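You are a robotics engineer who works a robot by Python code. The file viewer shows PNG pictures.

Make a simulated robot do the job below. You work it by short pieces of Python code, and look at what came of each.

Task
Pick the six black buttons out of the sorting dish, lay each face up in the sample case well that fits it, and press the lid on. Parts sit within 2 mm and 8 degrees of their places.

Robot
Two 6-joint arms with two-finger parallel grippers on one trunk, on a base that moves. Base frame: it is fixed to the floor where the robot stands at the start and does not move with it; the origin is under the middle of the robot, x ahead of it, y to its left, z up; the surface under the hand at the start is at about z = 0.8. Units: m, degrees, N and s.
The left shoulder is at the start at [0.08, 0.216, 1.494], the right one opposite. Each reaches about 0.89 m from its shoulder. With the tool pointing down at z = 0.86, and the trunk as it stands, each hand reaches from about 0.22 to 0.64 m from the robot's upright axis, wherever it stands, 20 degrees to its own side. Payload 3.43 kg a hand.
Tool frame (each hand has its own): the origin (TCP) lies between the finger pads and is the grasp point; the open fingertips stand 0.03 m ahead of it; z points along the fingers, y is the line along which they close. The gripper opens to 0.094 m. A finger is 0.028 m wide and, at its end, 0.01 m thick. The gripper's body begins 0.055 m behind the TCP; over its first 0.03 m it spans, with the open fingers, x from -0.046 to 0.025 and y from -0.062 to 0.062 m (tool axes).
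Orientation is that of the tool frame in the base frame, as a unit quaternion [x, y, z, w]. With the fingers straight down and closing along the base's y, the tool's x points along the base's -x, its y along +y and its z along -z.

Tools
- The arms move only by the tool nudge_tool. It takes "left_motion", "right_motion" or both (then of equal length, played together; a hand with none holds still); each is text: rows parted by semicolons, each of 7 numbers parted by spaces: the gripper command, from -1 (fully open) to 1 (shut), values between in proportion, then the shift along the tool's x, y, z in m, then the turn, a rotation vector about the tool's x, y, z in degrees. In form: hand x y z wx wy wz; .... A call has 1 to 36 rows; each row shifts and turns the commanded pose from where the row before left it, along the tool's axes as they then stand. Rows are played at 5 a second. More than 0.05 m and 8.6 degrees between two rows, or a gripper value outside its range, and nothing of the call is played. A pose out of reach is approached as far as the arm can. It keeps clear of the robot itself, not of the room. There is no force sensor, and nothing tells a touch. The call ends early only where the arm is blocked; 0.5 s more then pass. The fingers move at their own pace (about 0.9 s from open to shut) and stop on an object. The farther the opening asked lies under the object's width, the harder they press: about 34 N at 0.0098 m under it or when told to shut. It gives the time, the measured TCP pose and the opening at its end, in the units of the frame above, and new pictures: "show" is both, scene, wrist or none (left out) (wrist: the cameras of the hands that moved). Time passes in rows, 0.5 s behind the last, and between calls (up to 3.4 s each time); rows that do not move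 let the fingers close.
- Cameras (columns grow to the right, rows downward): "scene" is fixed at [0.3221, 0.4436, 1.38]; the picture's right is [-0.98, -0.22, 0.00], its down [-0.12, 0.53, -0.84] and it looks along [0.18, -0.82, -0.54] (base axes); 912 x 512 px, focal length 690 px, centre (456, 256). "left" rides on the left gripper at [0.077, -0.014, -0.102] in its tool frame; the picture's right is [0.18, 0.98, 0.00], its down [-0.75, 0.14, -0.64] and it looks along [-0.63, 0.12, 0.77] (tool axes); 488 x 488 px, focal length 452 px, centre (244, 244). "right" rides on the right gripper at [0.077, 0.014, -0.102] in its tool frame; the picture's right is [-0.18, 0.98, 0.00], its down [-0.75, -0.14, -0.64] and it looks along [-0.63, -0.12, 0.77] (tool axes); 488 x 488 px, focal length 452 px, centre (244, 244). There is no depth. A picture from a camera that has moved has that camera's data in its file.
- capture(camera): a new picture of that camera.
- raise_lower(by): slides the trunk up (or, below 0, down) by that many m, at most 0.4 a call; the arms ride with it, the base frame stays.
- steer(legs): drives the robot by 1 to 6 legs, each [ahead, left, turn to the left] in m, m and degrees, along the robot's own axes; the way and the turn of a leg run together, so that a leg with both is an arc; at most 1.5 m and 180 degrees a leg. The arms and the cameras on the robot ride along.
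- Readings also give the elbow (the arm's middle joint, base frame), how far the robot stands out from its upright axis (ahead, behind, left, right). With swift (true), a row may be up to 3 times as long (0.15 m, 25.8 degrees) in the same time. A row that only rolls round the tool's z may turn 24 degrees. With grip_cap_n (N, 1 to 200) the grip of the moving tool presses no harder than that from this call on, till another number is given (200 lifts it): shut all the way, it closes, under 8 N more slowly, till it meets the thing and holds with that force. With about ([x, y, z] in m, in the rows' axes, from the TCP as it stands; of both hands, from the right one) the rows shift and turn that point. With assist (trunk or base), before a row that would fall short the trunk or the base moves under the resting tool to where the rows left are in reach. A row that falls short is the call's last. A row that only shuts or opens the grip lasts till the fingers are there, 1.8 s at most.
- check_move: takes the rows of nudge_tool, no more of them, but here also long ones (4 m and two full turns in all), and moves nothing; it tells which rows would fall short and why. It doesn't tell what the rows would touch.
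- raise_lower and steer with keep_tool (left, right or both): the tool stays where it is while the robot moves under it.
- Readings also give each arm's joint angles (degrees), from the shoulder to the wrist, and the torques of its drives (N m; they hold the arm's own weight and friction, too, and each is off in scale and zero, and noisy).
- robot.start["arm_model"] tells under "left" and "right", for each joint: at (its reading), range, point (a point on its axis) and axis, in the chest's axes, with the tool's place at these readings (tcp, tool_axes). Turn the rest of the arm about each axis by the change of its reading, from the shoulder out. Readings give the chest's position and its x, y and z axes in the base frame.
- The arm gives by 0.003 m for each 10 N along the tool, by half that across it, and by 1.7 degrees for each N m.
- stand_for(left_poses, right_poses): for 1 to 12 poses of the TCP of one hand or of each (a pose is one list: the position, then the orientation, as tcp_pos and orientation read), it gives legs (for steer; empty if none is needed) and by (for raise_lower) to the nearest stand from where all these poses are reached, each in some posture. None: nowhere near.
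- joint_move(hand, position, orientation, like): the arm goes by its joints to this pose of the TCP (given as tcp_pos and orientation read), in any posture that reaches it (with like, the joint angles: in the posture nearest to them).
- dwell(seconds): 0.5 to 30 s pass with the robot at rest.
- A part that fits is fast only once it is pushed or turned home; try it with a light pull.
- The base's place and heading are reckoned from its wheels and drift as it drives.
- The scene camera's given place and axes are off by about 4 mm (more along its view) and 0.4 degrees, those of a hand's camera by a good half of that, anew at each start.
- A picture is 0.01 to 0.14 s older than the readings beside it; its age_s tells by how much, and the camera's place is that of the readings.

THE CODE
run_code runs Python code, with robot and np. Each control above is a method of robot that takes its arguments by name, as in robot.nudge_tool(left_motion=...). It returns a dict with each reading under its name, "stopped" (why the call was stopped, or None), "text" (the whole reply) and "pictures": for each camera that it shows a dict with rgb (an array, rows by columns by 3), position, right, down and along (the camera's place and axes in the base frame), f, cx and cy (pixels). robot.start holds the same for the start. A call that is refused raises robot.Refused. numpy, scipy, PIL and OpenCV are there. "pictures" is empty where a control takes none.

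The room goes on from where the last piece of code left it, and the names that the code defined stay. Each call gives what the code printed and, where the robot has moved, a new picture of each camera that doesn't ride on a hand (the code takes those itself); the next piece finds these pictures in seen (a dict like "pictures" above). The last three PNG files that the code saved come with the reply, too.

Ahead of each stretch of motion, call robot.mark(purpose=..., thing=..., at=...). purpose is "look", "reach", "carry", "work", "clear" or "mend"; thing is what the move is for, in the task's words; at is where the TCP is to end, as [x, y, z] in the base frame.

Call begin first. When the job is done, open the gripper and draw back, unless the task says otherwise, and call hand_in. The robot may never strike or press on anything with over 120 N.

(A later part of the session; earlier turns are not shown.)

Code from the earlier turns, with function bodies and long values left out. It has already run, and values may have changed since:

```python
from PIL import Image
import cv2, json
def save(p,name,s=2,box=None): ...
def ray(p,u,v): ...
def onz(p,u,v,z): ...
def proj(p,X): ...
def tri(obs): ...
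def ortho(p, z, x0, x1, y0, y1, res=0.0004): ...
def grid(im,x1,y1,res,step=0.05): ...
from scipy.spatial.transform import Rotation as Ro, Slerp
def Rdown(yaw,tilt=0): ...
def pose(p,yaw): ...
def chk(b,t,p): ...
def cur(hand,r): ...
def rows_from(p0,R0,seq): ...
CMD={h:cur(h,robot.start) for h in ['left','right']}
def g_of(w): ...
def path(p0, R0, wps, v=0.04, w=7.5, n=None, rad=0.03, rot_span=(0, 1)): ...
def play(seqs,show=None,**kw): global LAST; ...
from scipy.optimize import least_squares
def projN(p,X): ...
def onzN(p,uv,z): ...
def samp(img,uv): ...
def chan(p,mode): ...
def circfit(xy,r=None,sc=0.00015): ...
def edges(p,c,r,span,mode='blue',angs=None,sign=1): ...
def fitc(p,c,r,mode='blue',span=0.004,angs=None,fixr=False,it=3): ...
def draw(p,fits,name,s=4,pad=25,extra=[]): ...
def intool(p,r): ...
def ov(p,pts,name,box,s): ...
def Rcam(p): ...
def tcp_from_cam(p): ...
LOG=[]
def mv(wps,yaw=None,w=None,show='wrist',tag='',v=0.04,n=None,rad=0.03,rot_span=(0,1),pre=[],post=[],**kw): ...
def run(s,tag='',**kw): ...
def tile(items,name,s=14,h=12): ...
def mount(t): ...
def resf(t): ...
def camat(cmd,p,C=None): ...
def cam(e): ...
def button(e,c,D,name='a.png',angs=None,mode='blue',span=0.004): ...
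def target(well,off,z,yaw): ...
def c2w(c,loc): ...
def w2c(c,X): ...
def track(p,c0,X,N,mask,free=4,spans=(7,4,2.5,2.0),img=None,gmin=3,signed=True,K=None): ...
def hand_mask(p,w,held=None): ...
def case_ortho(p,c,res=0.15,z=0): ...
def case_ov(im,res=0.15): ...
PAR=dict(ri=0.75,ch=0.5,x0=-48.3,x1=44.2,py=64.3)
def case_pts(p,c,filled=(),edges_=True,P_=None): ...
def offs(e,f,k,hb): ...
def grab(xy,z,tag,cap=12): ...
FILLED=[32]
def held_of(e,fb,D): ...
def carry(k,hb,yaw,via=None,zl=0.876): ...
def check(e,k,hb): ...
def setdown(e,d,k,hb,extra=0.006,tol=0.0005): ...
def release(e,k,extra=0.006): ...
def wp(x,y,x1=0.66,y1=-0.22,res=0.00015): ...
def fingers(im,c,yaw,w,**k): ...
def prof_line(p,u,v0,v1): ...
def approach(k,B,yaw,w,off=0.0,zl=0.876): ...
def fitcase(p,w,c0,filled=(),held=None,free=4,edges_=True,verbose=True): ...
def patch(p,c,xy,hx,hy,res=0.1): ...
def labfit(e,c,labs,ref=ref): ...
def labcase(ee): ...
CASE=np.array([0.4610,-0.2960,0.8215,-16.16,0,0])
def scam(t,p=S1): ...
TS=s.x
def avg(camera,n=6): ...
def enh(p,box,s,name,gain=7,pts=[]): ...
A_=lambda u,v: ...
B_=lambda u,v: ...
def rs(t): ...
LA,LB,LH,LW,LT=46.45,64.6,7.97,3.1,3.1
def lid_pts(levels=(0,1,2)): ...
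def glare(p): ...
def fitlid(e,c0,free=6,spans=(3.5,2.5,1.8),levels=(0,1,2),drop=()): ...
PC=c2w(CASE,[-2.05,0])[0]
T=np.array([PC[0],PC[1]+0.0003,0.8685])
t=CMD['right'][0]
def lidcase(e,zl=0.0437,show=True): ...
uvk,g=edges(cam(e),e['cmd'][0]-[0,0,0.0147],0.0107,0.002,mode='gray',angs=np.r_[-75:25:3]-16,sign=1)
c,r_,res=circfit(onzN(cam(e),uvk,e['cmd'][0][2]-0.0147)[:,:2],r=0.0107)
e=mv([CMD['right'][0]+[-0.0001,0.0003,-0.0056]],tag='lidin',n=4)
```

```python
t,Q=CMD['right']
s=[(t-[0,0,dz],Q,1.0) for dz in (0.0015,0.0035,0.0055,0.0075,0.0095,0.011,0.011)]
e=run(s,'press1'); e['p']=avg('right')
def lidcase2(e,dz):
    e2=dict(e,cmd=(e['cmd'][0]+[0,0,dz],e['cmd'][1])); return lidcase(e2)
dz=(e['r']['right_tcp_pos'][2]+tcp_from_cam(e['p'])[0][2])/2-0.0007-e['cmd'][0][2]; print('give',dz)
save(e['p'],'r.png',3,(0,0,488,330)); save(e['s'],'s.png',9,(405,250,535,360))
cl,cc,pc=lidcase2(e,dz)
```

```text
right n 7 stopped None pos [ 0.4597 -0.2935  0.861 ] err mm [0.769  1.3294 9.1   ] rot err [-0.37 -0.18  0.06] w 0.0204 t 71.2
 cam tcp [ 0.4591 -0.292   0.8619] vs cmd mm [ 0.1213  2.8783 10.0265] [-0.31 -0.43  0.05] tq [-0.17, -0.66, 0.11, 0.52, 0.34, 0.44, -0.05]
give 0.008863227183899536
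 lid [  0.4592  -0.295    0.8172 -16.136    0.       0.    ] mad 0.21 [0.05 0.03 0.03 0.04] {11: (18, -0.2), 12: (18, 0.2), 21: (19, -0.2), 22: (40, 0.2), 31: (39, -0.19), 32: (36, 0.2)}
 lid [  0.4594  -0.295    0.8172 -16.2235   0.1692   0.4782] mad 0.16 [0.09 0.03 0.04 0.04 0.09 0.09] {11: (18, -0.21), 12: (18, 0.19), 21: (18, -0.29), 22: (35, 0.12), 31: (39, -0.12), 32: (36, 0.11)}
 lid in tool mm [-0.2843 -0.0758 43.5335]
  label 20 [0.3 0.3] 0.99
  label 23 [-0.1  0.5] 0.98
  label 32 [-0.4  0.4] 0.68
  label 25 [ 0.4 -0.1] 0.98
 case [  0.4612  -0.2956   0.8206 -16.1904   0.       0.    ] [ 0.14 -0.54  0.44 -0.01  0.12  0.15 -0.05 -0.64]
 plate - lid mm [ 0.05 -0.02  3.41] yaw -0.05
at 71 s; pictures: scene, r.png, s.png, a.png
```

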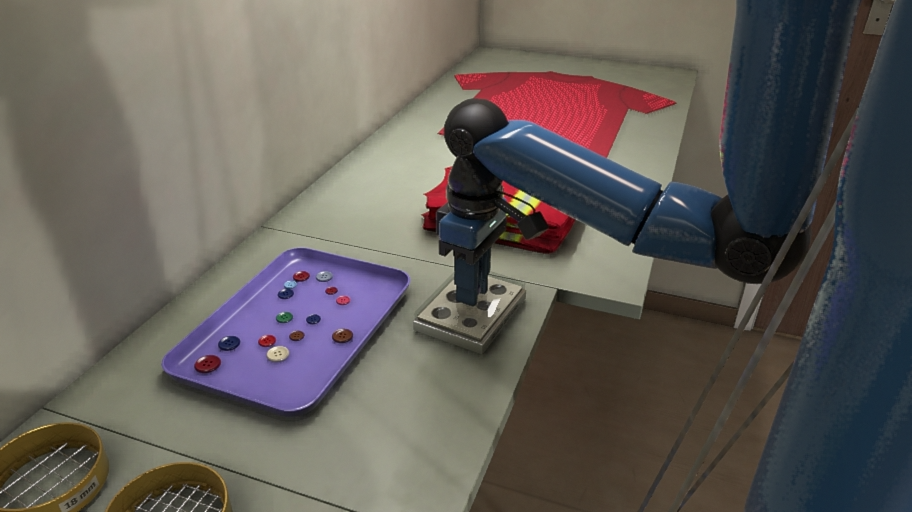

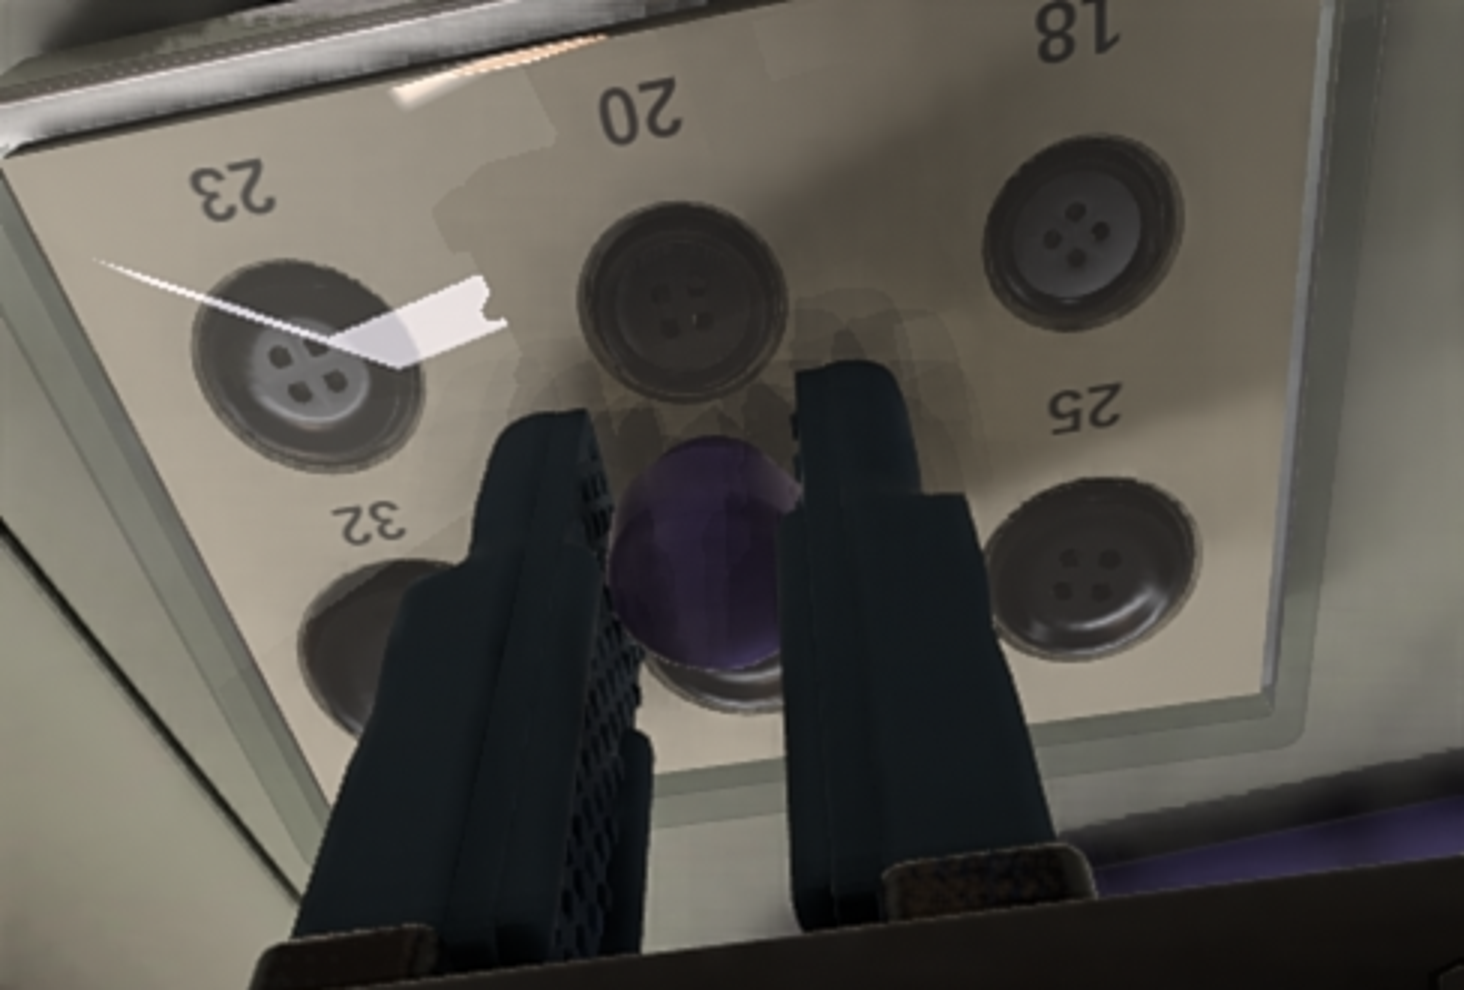

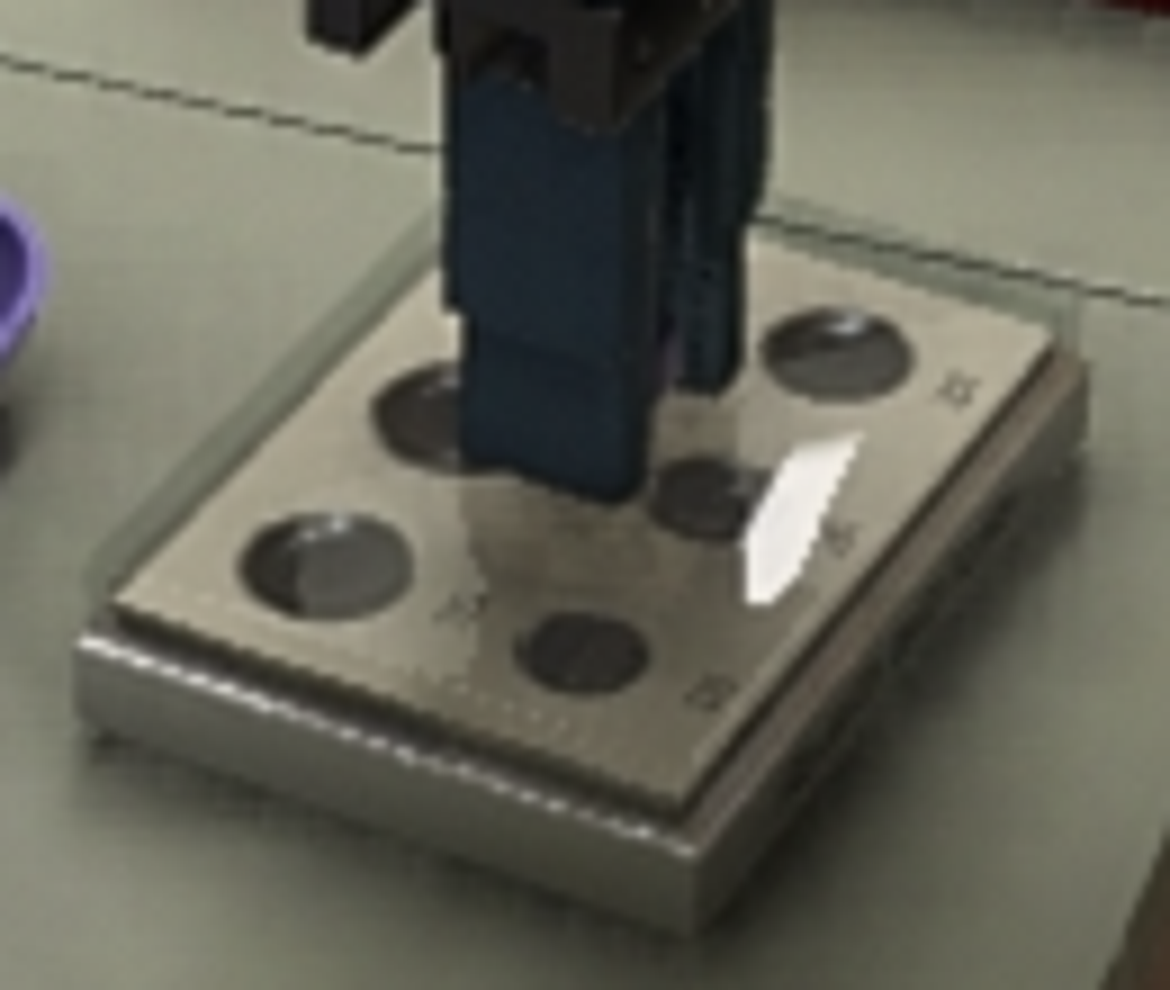

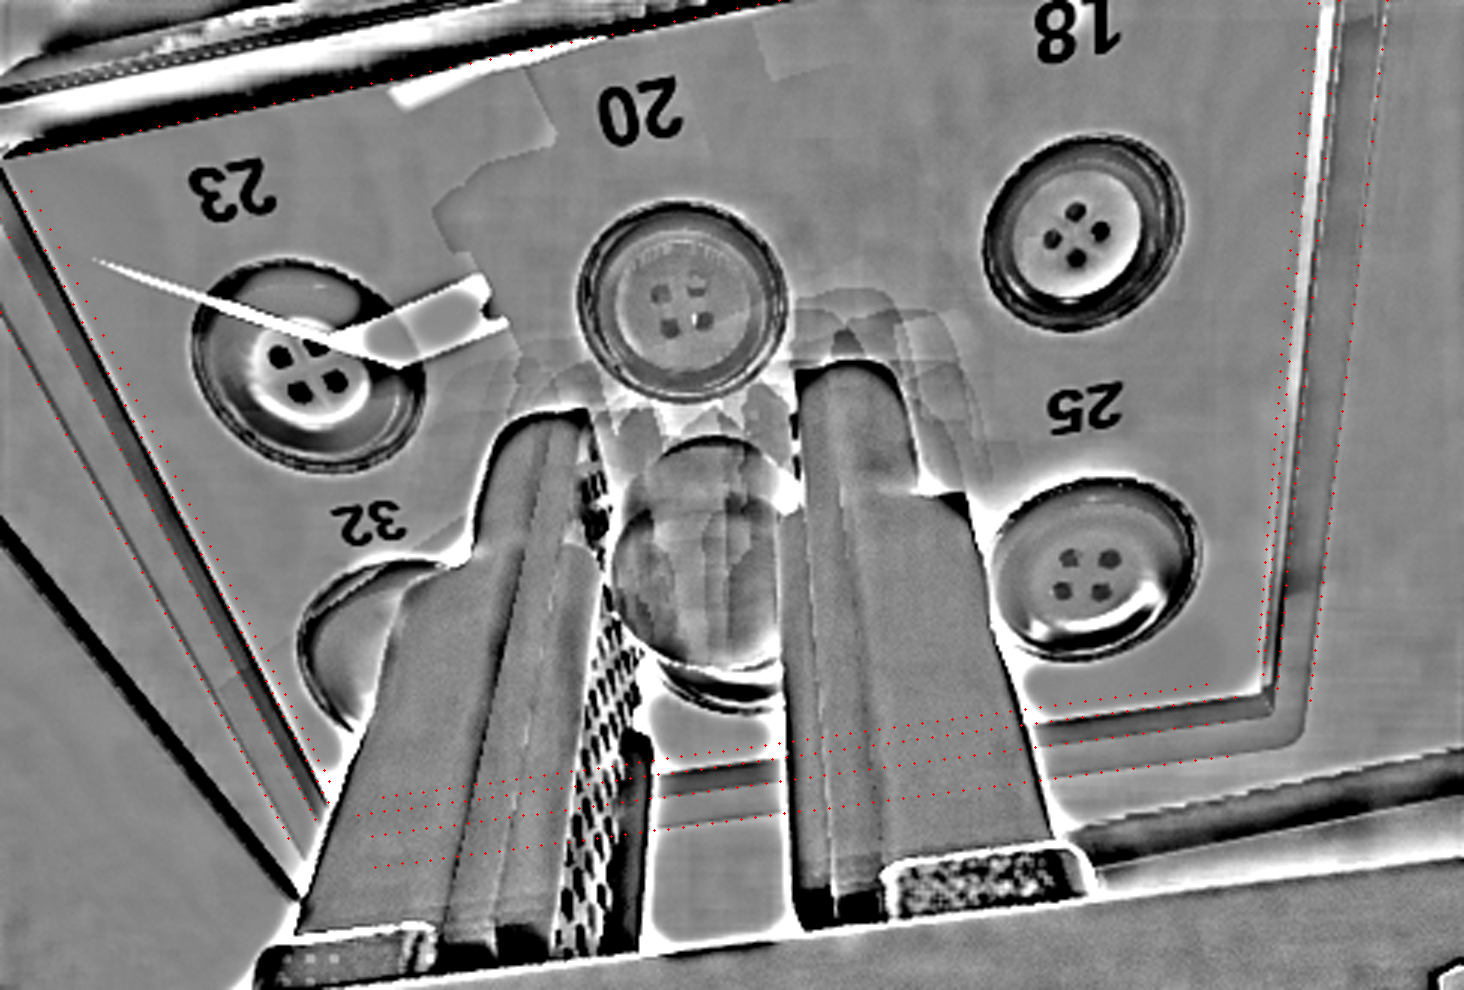

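```python
E={x['tag']:x for x in LOG}
def incase(e,c=None):
    c=e['case'] if c is None else c; p=cam(e); Qi=Ro.from_euler('z',-c[3],degrees=True)
    return dict(p,position=Qi.apply(p['position']-c[:3]),right=Qi.apply(p['right']),down=Qi.apply(p['down']),along=Qi.apply(p['along']))
ims=[]
for tag,loc in [('set32',(-50,-66)),('set23',(-50,-66)),('set20',(-50,66)),('set32',(46,-66))]:
    p=incase(E[tag]); u=proj(p,[loc[0]*1e-3,loc[1]*1e-3,-0.003]); u0=int(np.clip(u[0]-25,0,438)); v0=int(np.clip(u[1]-28,0,438)); print(tag,u0,v0,p['position'])
    im=cv2.resize(p['rgb'][v0:v0+50,u0:u0+50].astype(np.uint8),None,fx=12,fy=12,interpolation=cv2.INTER_CUBIC); im=(255*(im/255.)**0.7).astype(np.uint8)
    xx=PAR['x0'] if loc[0]<0 else PAR['x1']
    for z in range(0,7):
        q=(proj(p,[xx*1e-3,np.sign(loc[1])*0.0643,-z*1e-3])-[u0,v0])*12; cv2.circle(im,tuple(q.astype(int)),2,(255,0,0),-1)
    ims.append(im)
Image.fromarray(np.vstack([np.hstack(ims[:2]),np.hstack(ims[2:])])).save('a.png')
```

```text
set32 438 18 [ 0.0044 -0.1166  0.1326]
set23 109 40 [-0.0891 -0.0249  0.1326]
set20 426 0 [-0.0883  0.0169  0.1327]
set32 120 77 [ 0.0044 -0.1166  0.1326]
at 71 s; pictures: a.png
```

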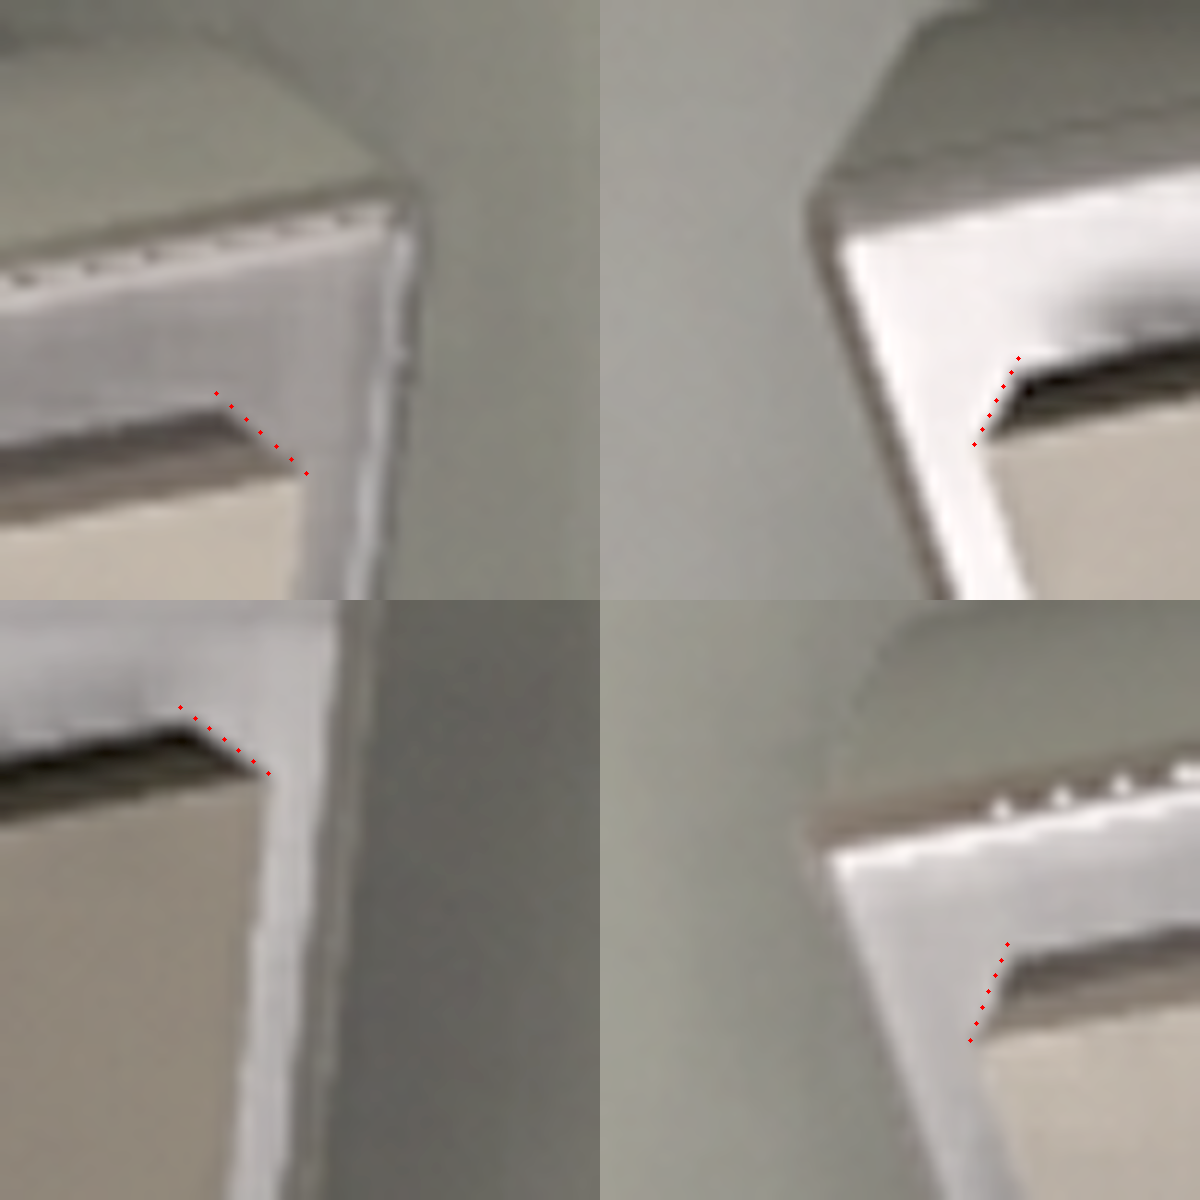

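```python
print(tri([(incase(E['set32']),471.3,37.0),(incase(E['set23']),129.2,59.8)]))
for z in (-0.002,-0.0025,-0.003,-0.004,-0.005):
    print(z,onz(incase(E['set32']),471.3,37.0,z)*1000,onz(incase(E['set23']),129.2,59.8,z)*1000,onz(incase(E['set32']),120+228/12,77+255/12,z)*1000)
print('outer bottom',tri([(incase(E['set32']),438+215/12,18+40/12),(incase(E['set23']),109+325/12,40+20/12)]))
ov(e['p'],[],'a.png',(0,0,130,110),9); ov(E['lidin']['p'],[],'r.png',(0,0,130,110),9)
```

```text
(array([-0.052 , -0.0676, -0.0057]), [array([-0.1,  0.1]), array([-0.1, -0. ])])
-0.002 [-50.5429 -68.8845  -2.    ] [-53.0192 -66.3988  -2.    ] [ 46.8132 -68.9227  -2.    ]
-0.0025 [-50.7469 -68.7074  -2.5   ] [-52.885  -66.5531  -2.5   ] [ 46.9709 -68.7457  -2.5   ]
-0.003 [-50.9508 -68.5302  -3.    ] [-52.7509 -66.7073  -3.    ] [ 47.1285 -68.5687  -3.    ]
-0.004 [-51.3588 -68.1759  -4.    ] [-52.4825 -67.0159  -4.    ] [ 47.4439 -68.2147  -4.    ]
-0.005 [-51.7667 -67.8217  -5.    ] [-52.2141 -67.3244  -5.    ] [ 47.7593 -67.8607  -5.    ]
outer bottom (array([-0.0529, -0.068 , -0.0207]), [array([ 0.2, -0.2]), array([0.2, 0.2])])
at 71 s; pictures: a.png, r.png
```

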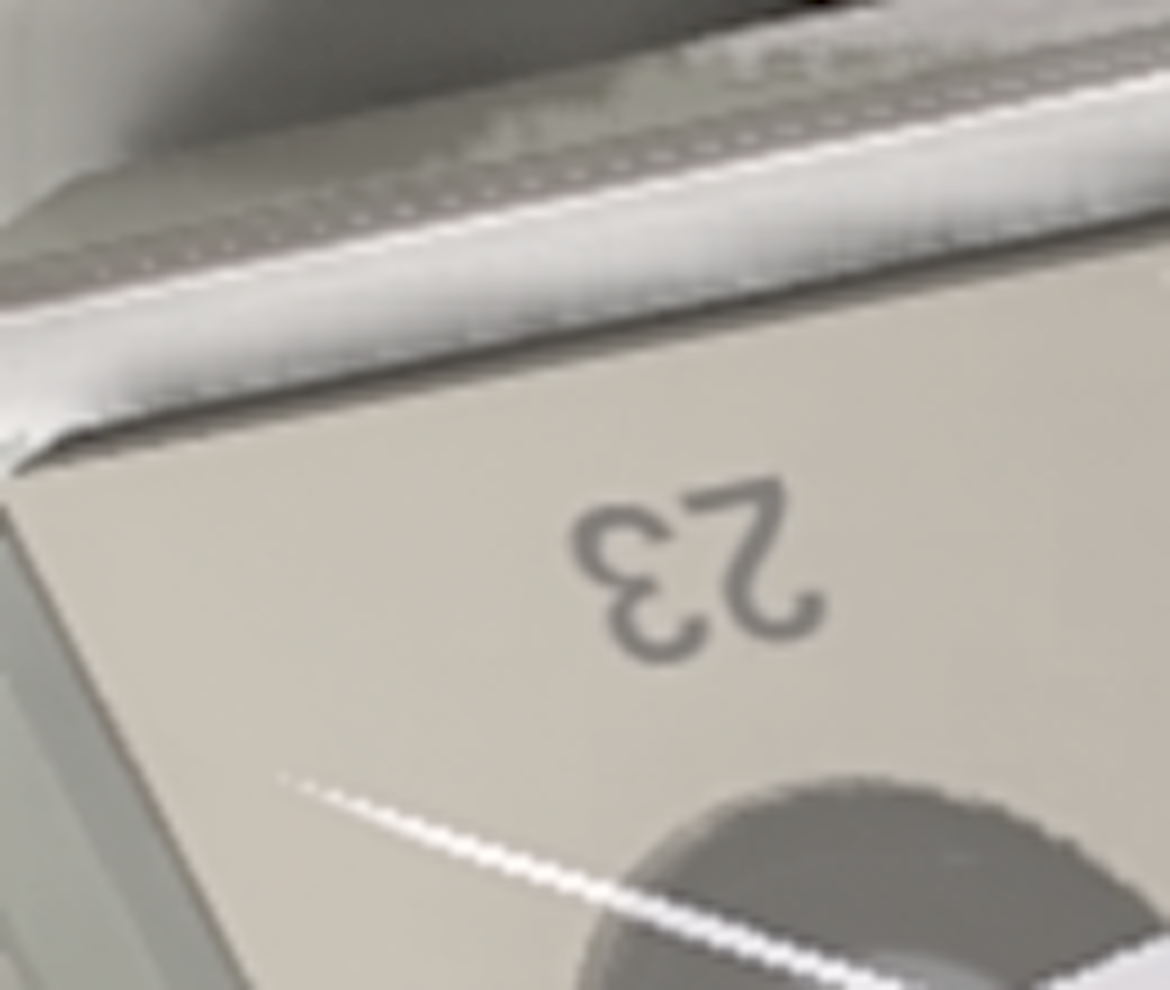

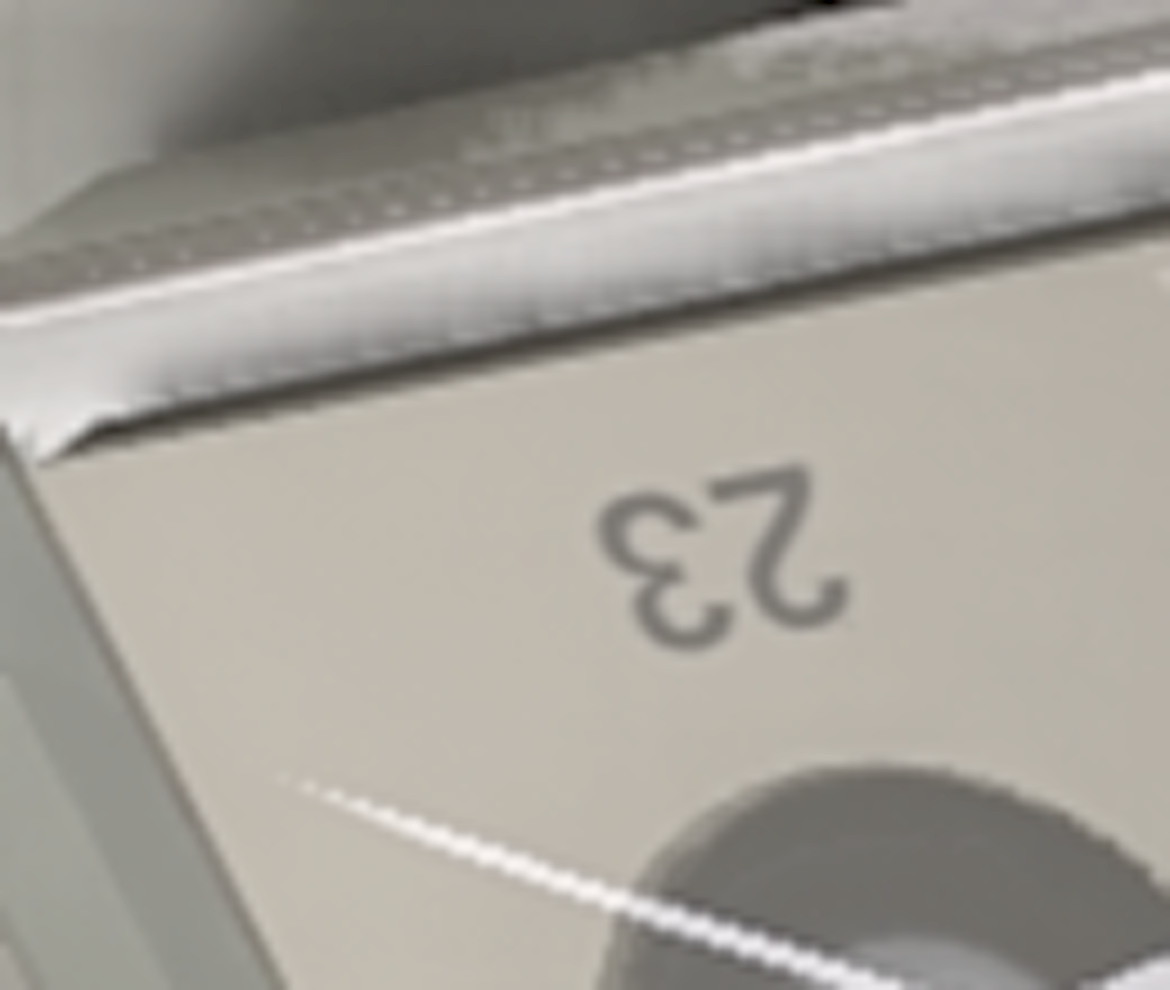

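```python
t,Q=CMD['right']
s=[(t-[0,0,dz],Q,1.0) for dz in (0.0015,0.003,0.0045,0.006,0.006)]
e=run(s,'press2'); e['p']=avg('right')
dz=(e['r']['right_tcp_pos'][2]+tcp_from_cam(e['p'])[0][2])/2-0.0007-e['cmd'][0][2]; print('give',dz)
save(e['p'],'r.png',3,(0,0,488,330)); save(e['s'],'s.png',9,(405,250,535,360))
cl,cc,pc=lidcase2(e,dz)
```

```text
right n 5 stopped None pos [ 0.4596 -0.2935  0.8608] err mm [ 0.669   1.3294 14.9   ] rot err [-0.42 -0.52  0.18] w 0.0204 t 72.3
 cam tcp [ 0.4586 -0.2942  0.8615] vs cmd mm [-0.3028  0.5958 15.6442] [-0.43 -0.47  0.07] tq [-0.07, -3.27, 0.08, -3.57, 0.6, 0.9, -0.07]
give 0.014572084009440323
 lid [  0.459   -0.2949   0.8171 -16.1331   0.       0.    ] mad 0.30 [0.06 0.03 0.04 0.05] {11: (18, -0.11), 12: (18, 0.14), 21: (20, -0.16), 22: (40, 0.19), 31: (39, -0.2), 32: (36, 0.2)}
 lid [  0.4594  -0.295    0.8171 -16.2671   0.2519   0.8031] mad 0.13 [0.09 0.03 0.04 0.04 0.09 0.08] {11: (18, -0.15), 12: (18, 0.11), 21: (18, -0.36), 22: (37, 0.1), 31: (39, -0.11), 32: (36, 0.11)}
 lid in tool mm [-0.0632 -0.0632 43.4156]
  label 20 [0.3 0.4] 0.98
  label 23 [-0.1  0.6] 0.98
  label 32 [-0.5  0.5] 0.67
  label 25 [ 0.5 -0.2] 0.98
 case [  0.4612  -0.2955   0.8204 -16.1271   0.       0.    ] [ 0.06 -0.52  0.6  -0.13  0.22  0.12  0.14 -1.08]
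 plate - lid mm [ 0.21 -0.07  3.3 ] yaw 0.01
at 72 s; pictures: scene, r.png, s.png, a.png
```

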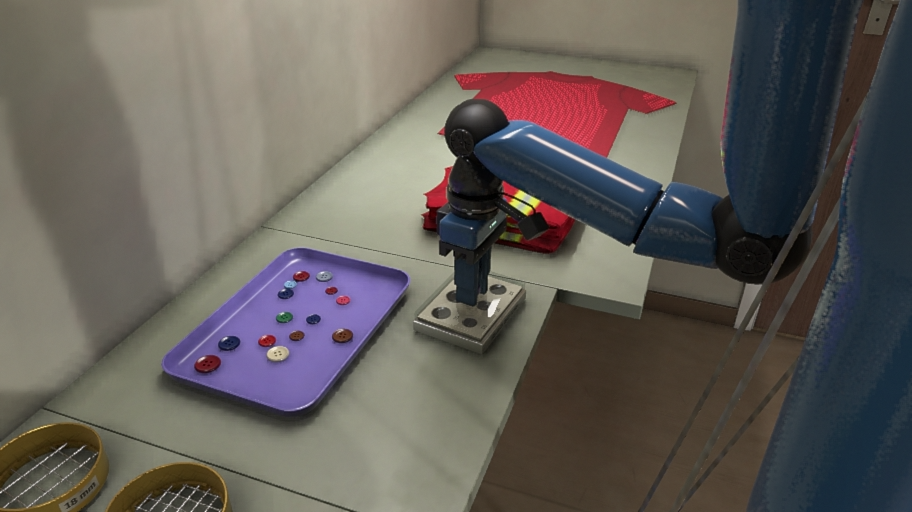

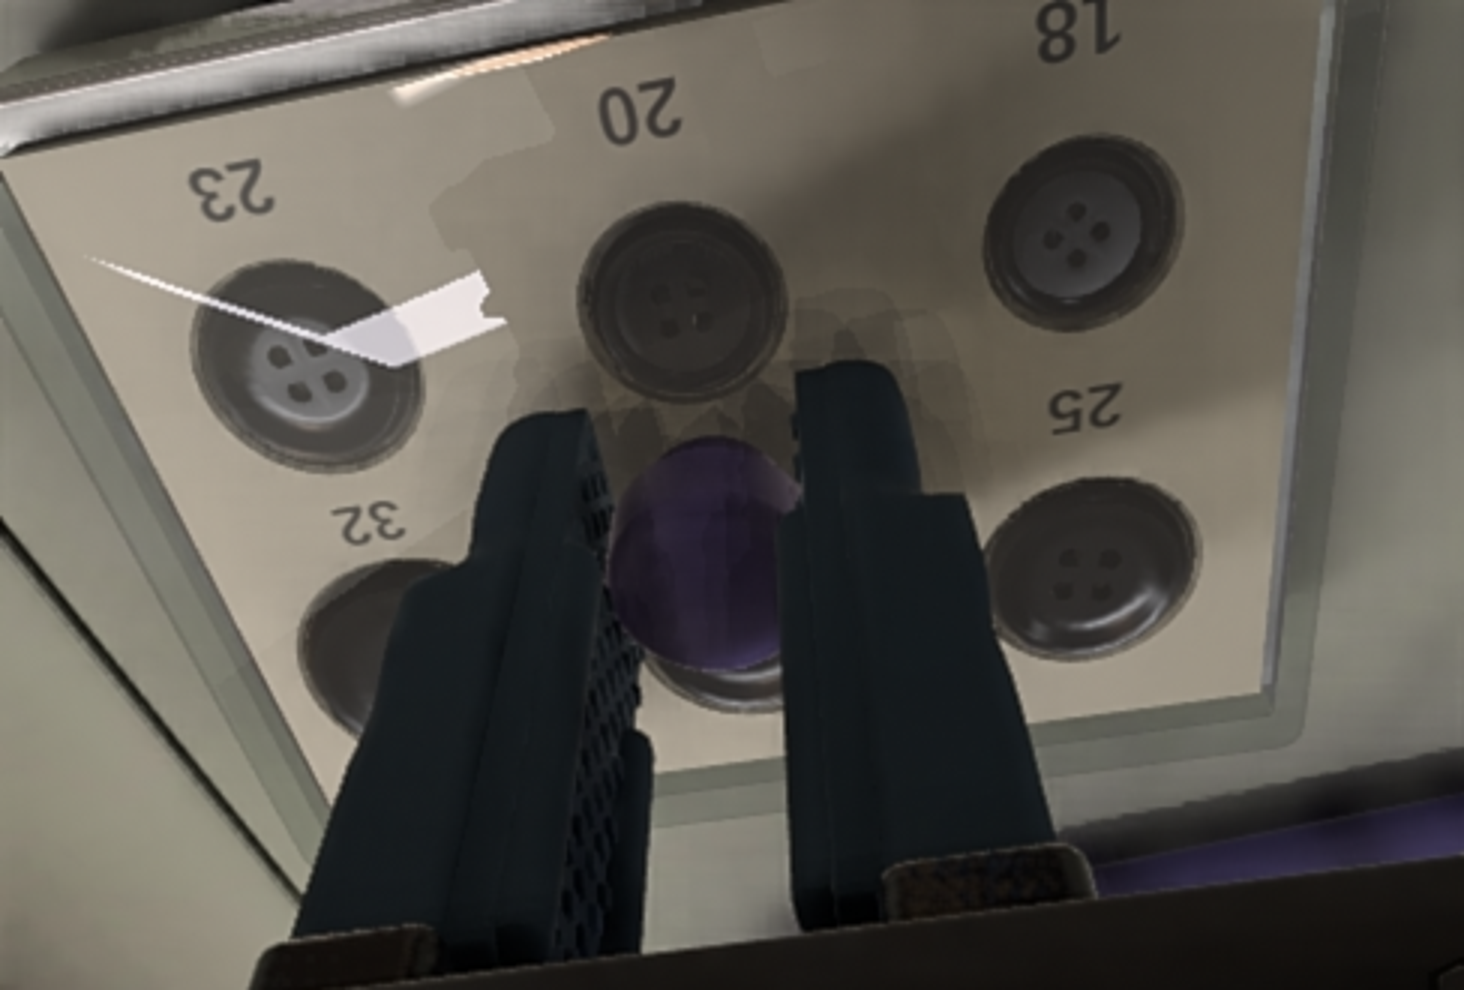

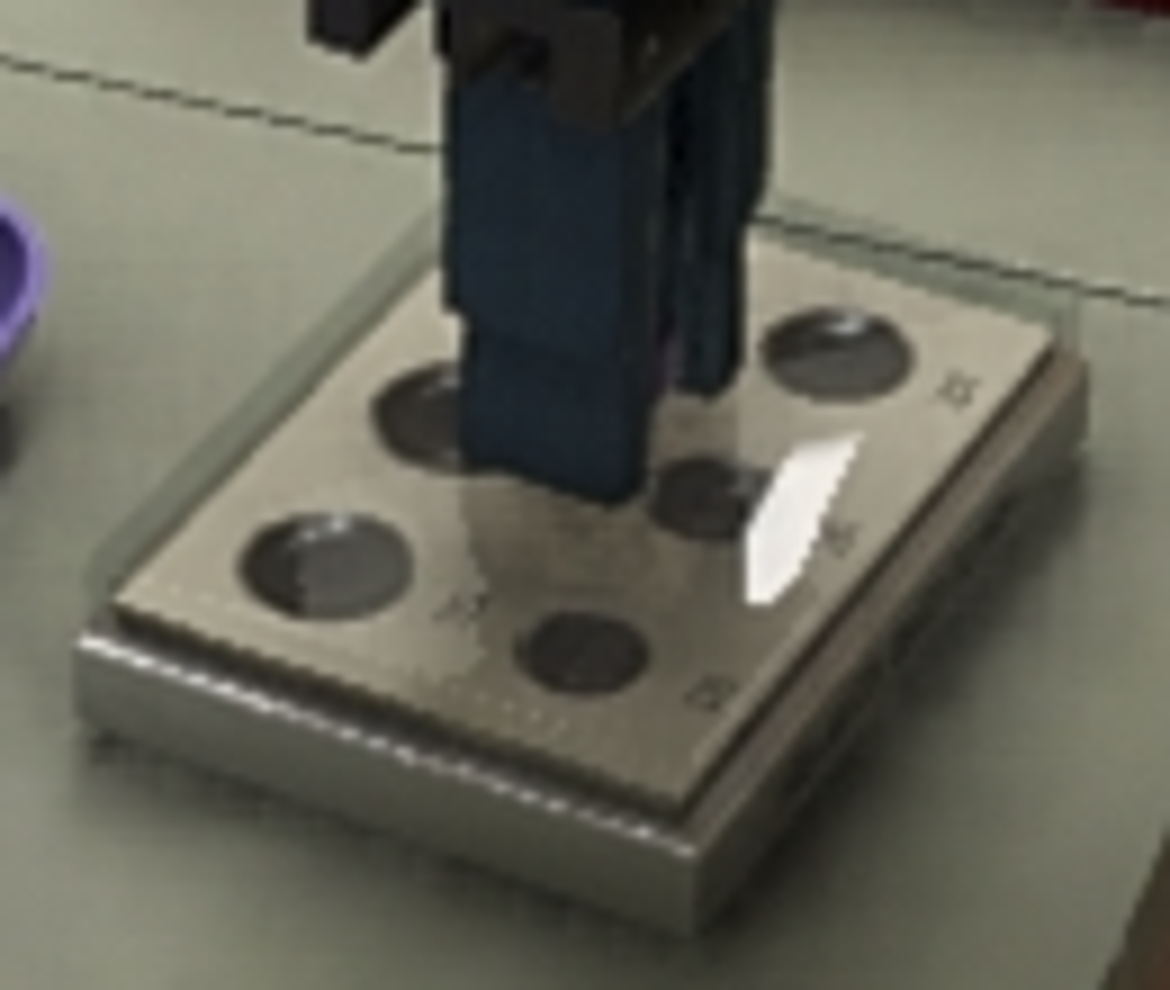

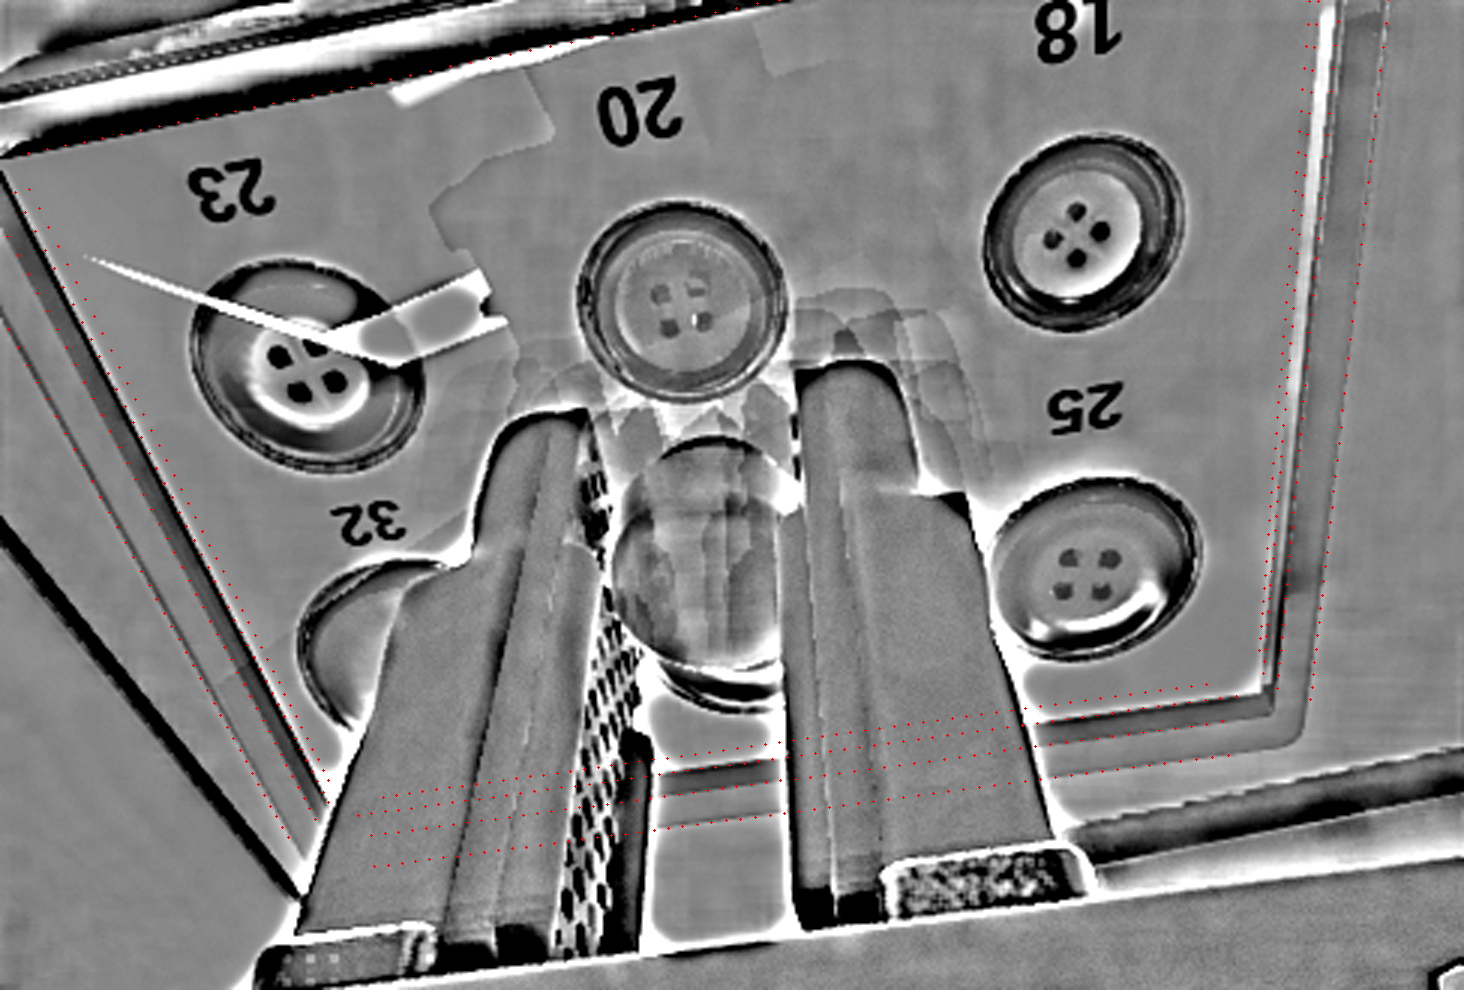

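```python
def rel6(e,c0):
    p=cam(e); c=np.array(c0,float)
    X,N,K=case_pts(p,c,FILLED); mk=hand_mask(p,e['w'],([0,0,0.015],0.012))
    for it in range(2):
        o=labfit(e,c,{20:(0,4.8),23:(0,4.8),32:(-2.2,2.2),25:(0,4.8)})
        sel=(abs(K)==1); Xs=np.r_[X[sel],X[K==-2]]; Ns=np.r_[N[sel],N[K==-2]]
        f2=track(p,c,Xs,Ns,mk,free=6,spans=(2.5,)); uv=f2['uv']; Xo=Xs[f2['ok']]; No=Ns[f2['ok']]
        tg=projN(p,c2w(c,Xo+np.c_[-No[:,1],No[:,0],0*No[:,0]]))-projN(p,c2w(c,Xo)); nn=np.c_[tg[:,1],-tg[:,0]]; nn/=np.linalg.norm(nn,axis=1)[:,None]
        def rs(t_):
            cc_=c+np.r_[t_[:3]*1e-3,t_[3:]]
            return np.r_[0.3*((projN(p,c2w(cc_,Xo))-uv)*nn).sum(1),np.concatenate([projN(p,c2w(cc_,xy))[0]-u for xy,u in o])]
        s=least_squares(rs,np.zeros(6)); c=c+np.r_[s.x[:3]*1e-3,s.x[3:]]
    print('case6',c,s.fun[-8:].round(2)); return c
e2=dict(e,cmd=(e['cmd'][0]+[0,0,dz],e['cmd'][1]))
c6=rel6(e2,cc+[0,0,0.0005,0,0.2,0.7]); l6=fitlid(e2,cl,free=6,spans=(2,1.8),drop=(10,20,30))['c']
print('plate-lid',(c2w(c6,[-2.05,0])[0]-l6[:3])*1000,'tilt diff',c6[3:]-l6[3:])
sa=scam(TS,avg('scene'))
def lid_outline(c,z0=0):
    pts=[]
    for z in (z0,LH+LT):
        for x in np.linspace(-1,1,25): 
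            for sy in (-1,1): pts+=[[x*(LA+LW),sy*(LB+LW),z],[sy*(LA+LW),x*(LB+LW),z]]
    return c2w(np.array(c),np.array(pts))
enh(sa,(405,255,535,360),10,'s.png',gain=3)
pts=[]
for zb in (-3.4,-5.0):
    c=CASE.copy(); c[:3]=c2w(CASE,[-2.05,0,zb])[0]; pts.append(projN(sa,lid_outline(c)))
enh(sa,(405,255,535,360),10,'a.png',gain=3,pts=pts[0])
s0=scam(TS,E['rel18']['s']); enh(s0,(340,355,475,475),9,'r.png',gain=5,pts=projN(s0,lid_outline([0.4878,-0.0965,0.80,0.7])))
```

```text
label 20 [-0.1  0. ] 0.98
  label 23 [-0.2  0.2] 0.98
  label 32 [-0.4  0.2] 0.67
  label 25 [ 0.1 -0.1] 0.98
  label 20 [0. 0.] 0.99
  label 23 [0. 0.] 0.98
  label 32 [0. 0.] 0.68
  label 25 [0.1 0. ] 0.98
case6 [  0.4611  -0.2956   0.8206 -16.252    0.3927   0.6293] [ 0.03  0.03 -0.03  0.01 -0.04  0.03 -0.02 -0.23]
 lid [  0.4594  -0.295    0.8171 -16.2671   0.2519   0.8031] mad 0.13 [0.09 0.03 0.04 0.04 0.09 0.08] {11: (18, -0.15), 12: (18, 0.11), 21: (18, -0.36), 22: (37, 0.1), 31: (39, -0.11), 32: (36, 0.11)}
plate-lid [-0.228  -0.0682  3.4964] tilt diff [ 0.0151  0.1408 -0.1739]
at 72 s; pictures: s.png, a.png, r.png
```

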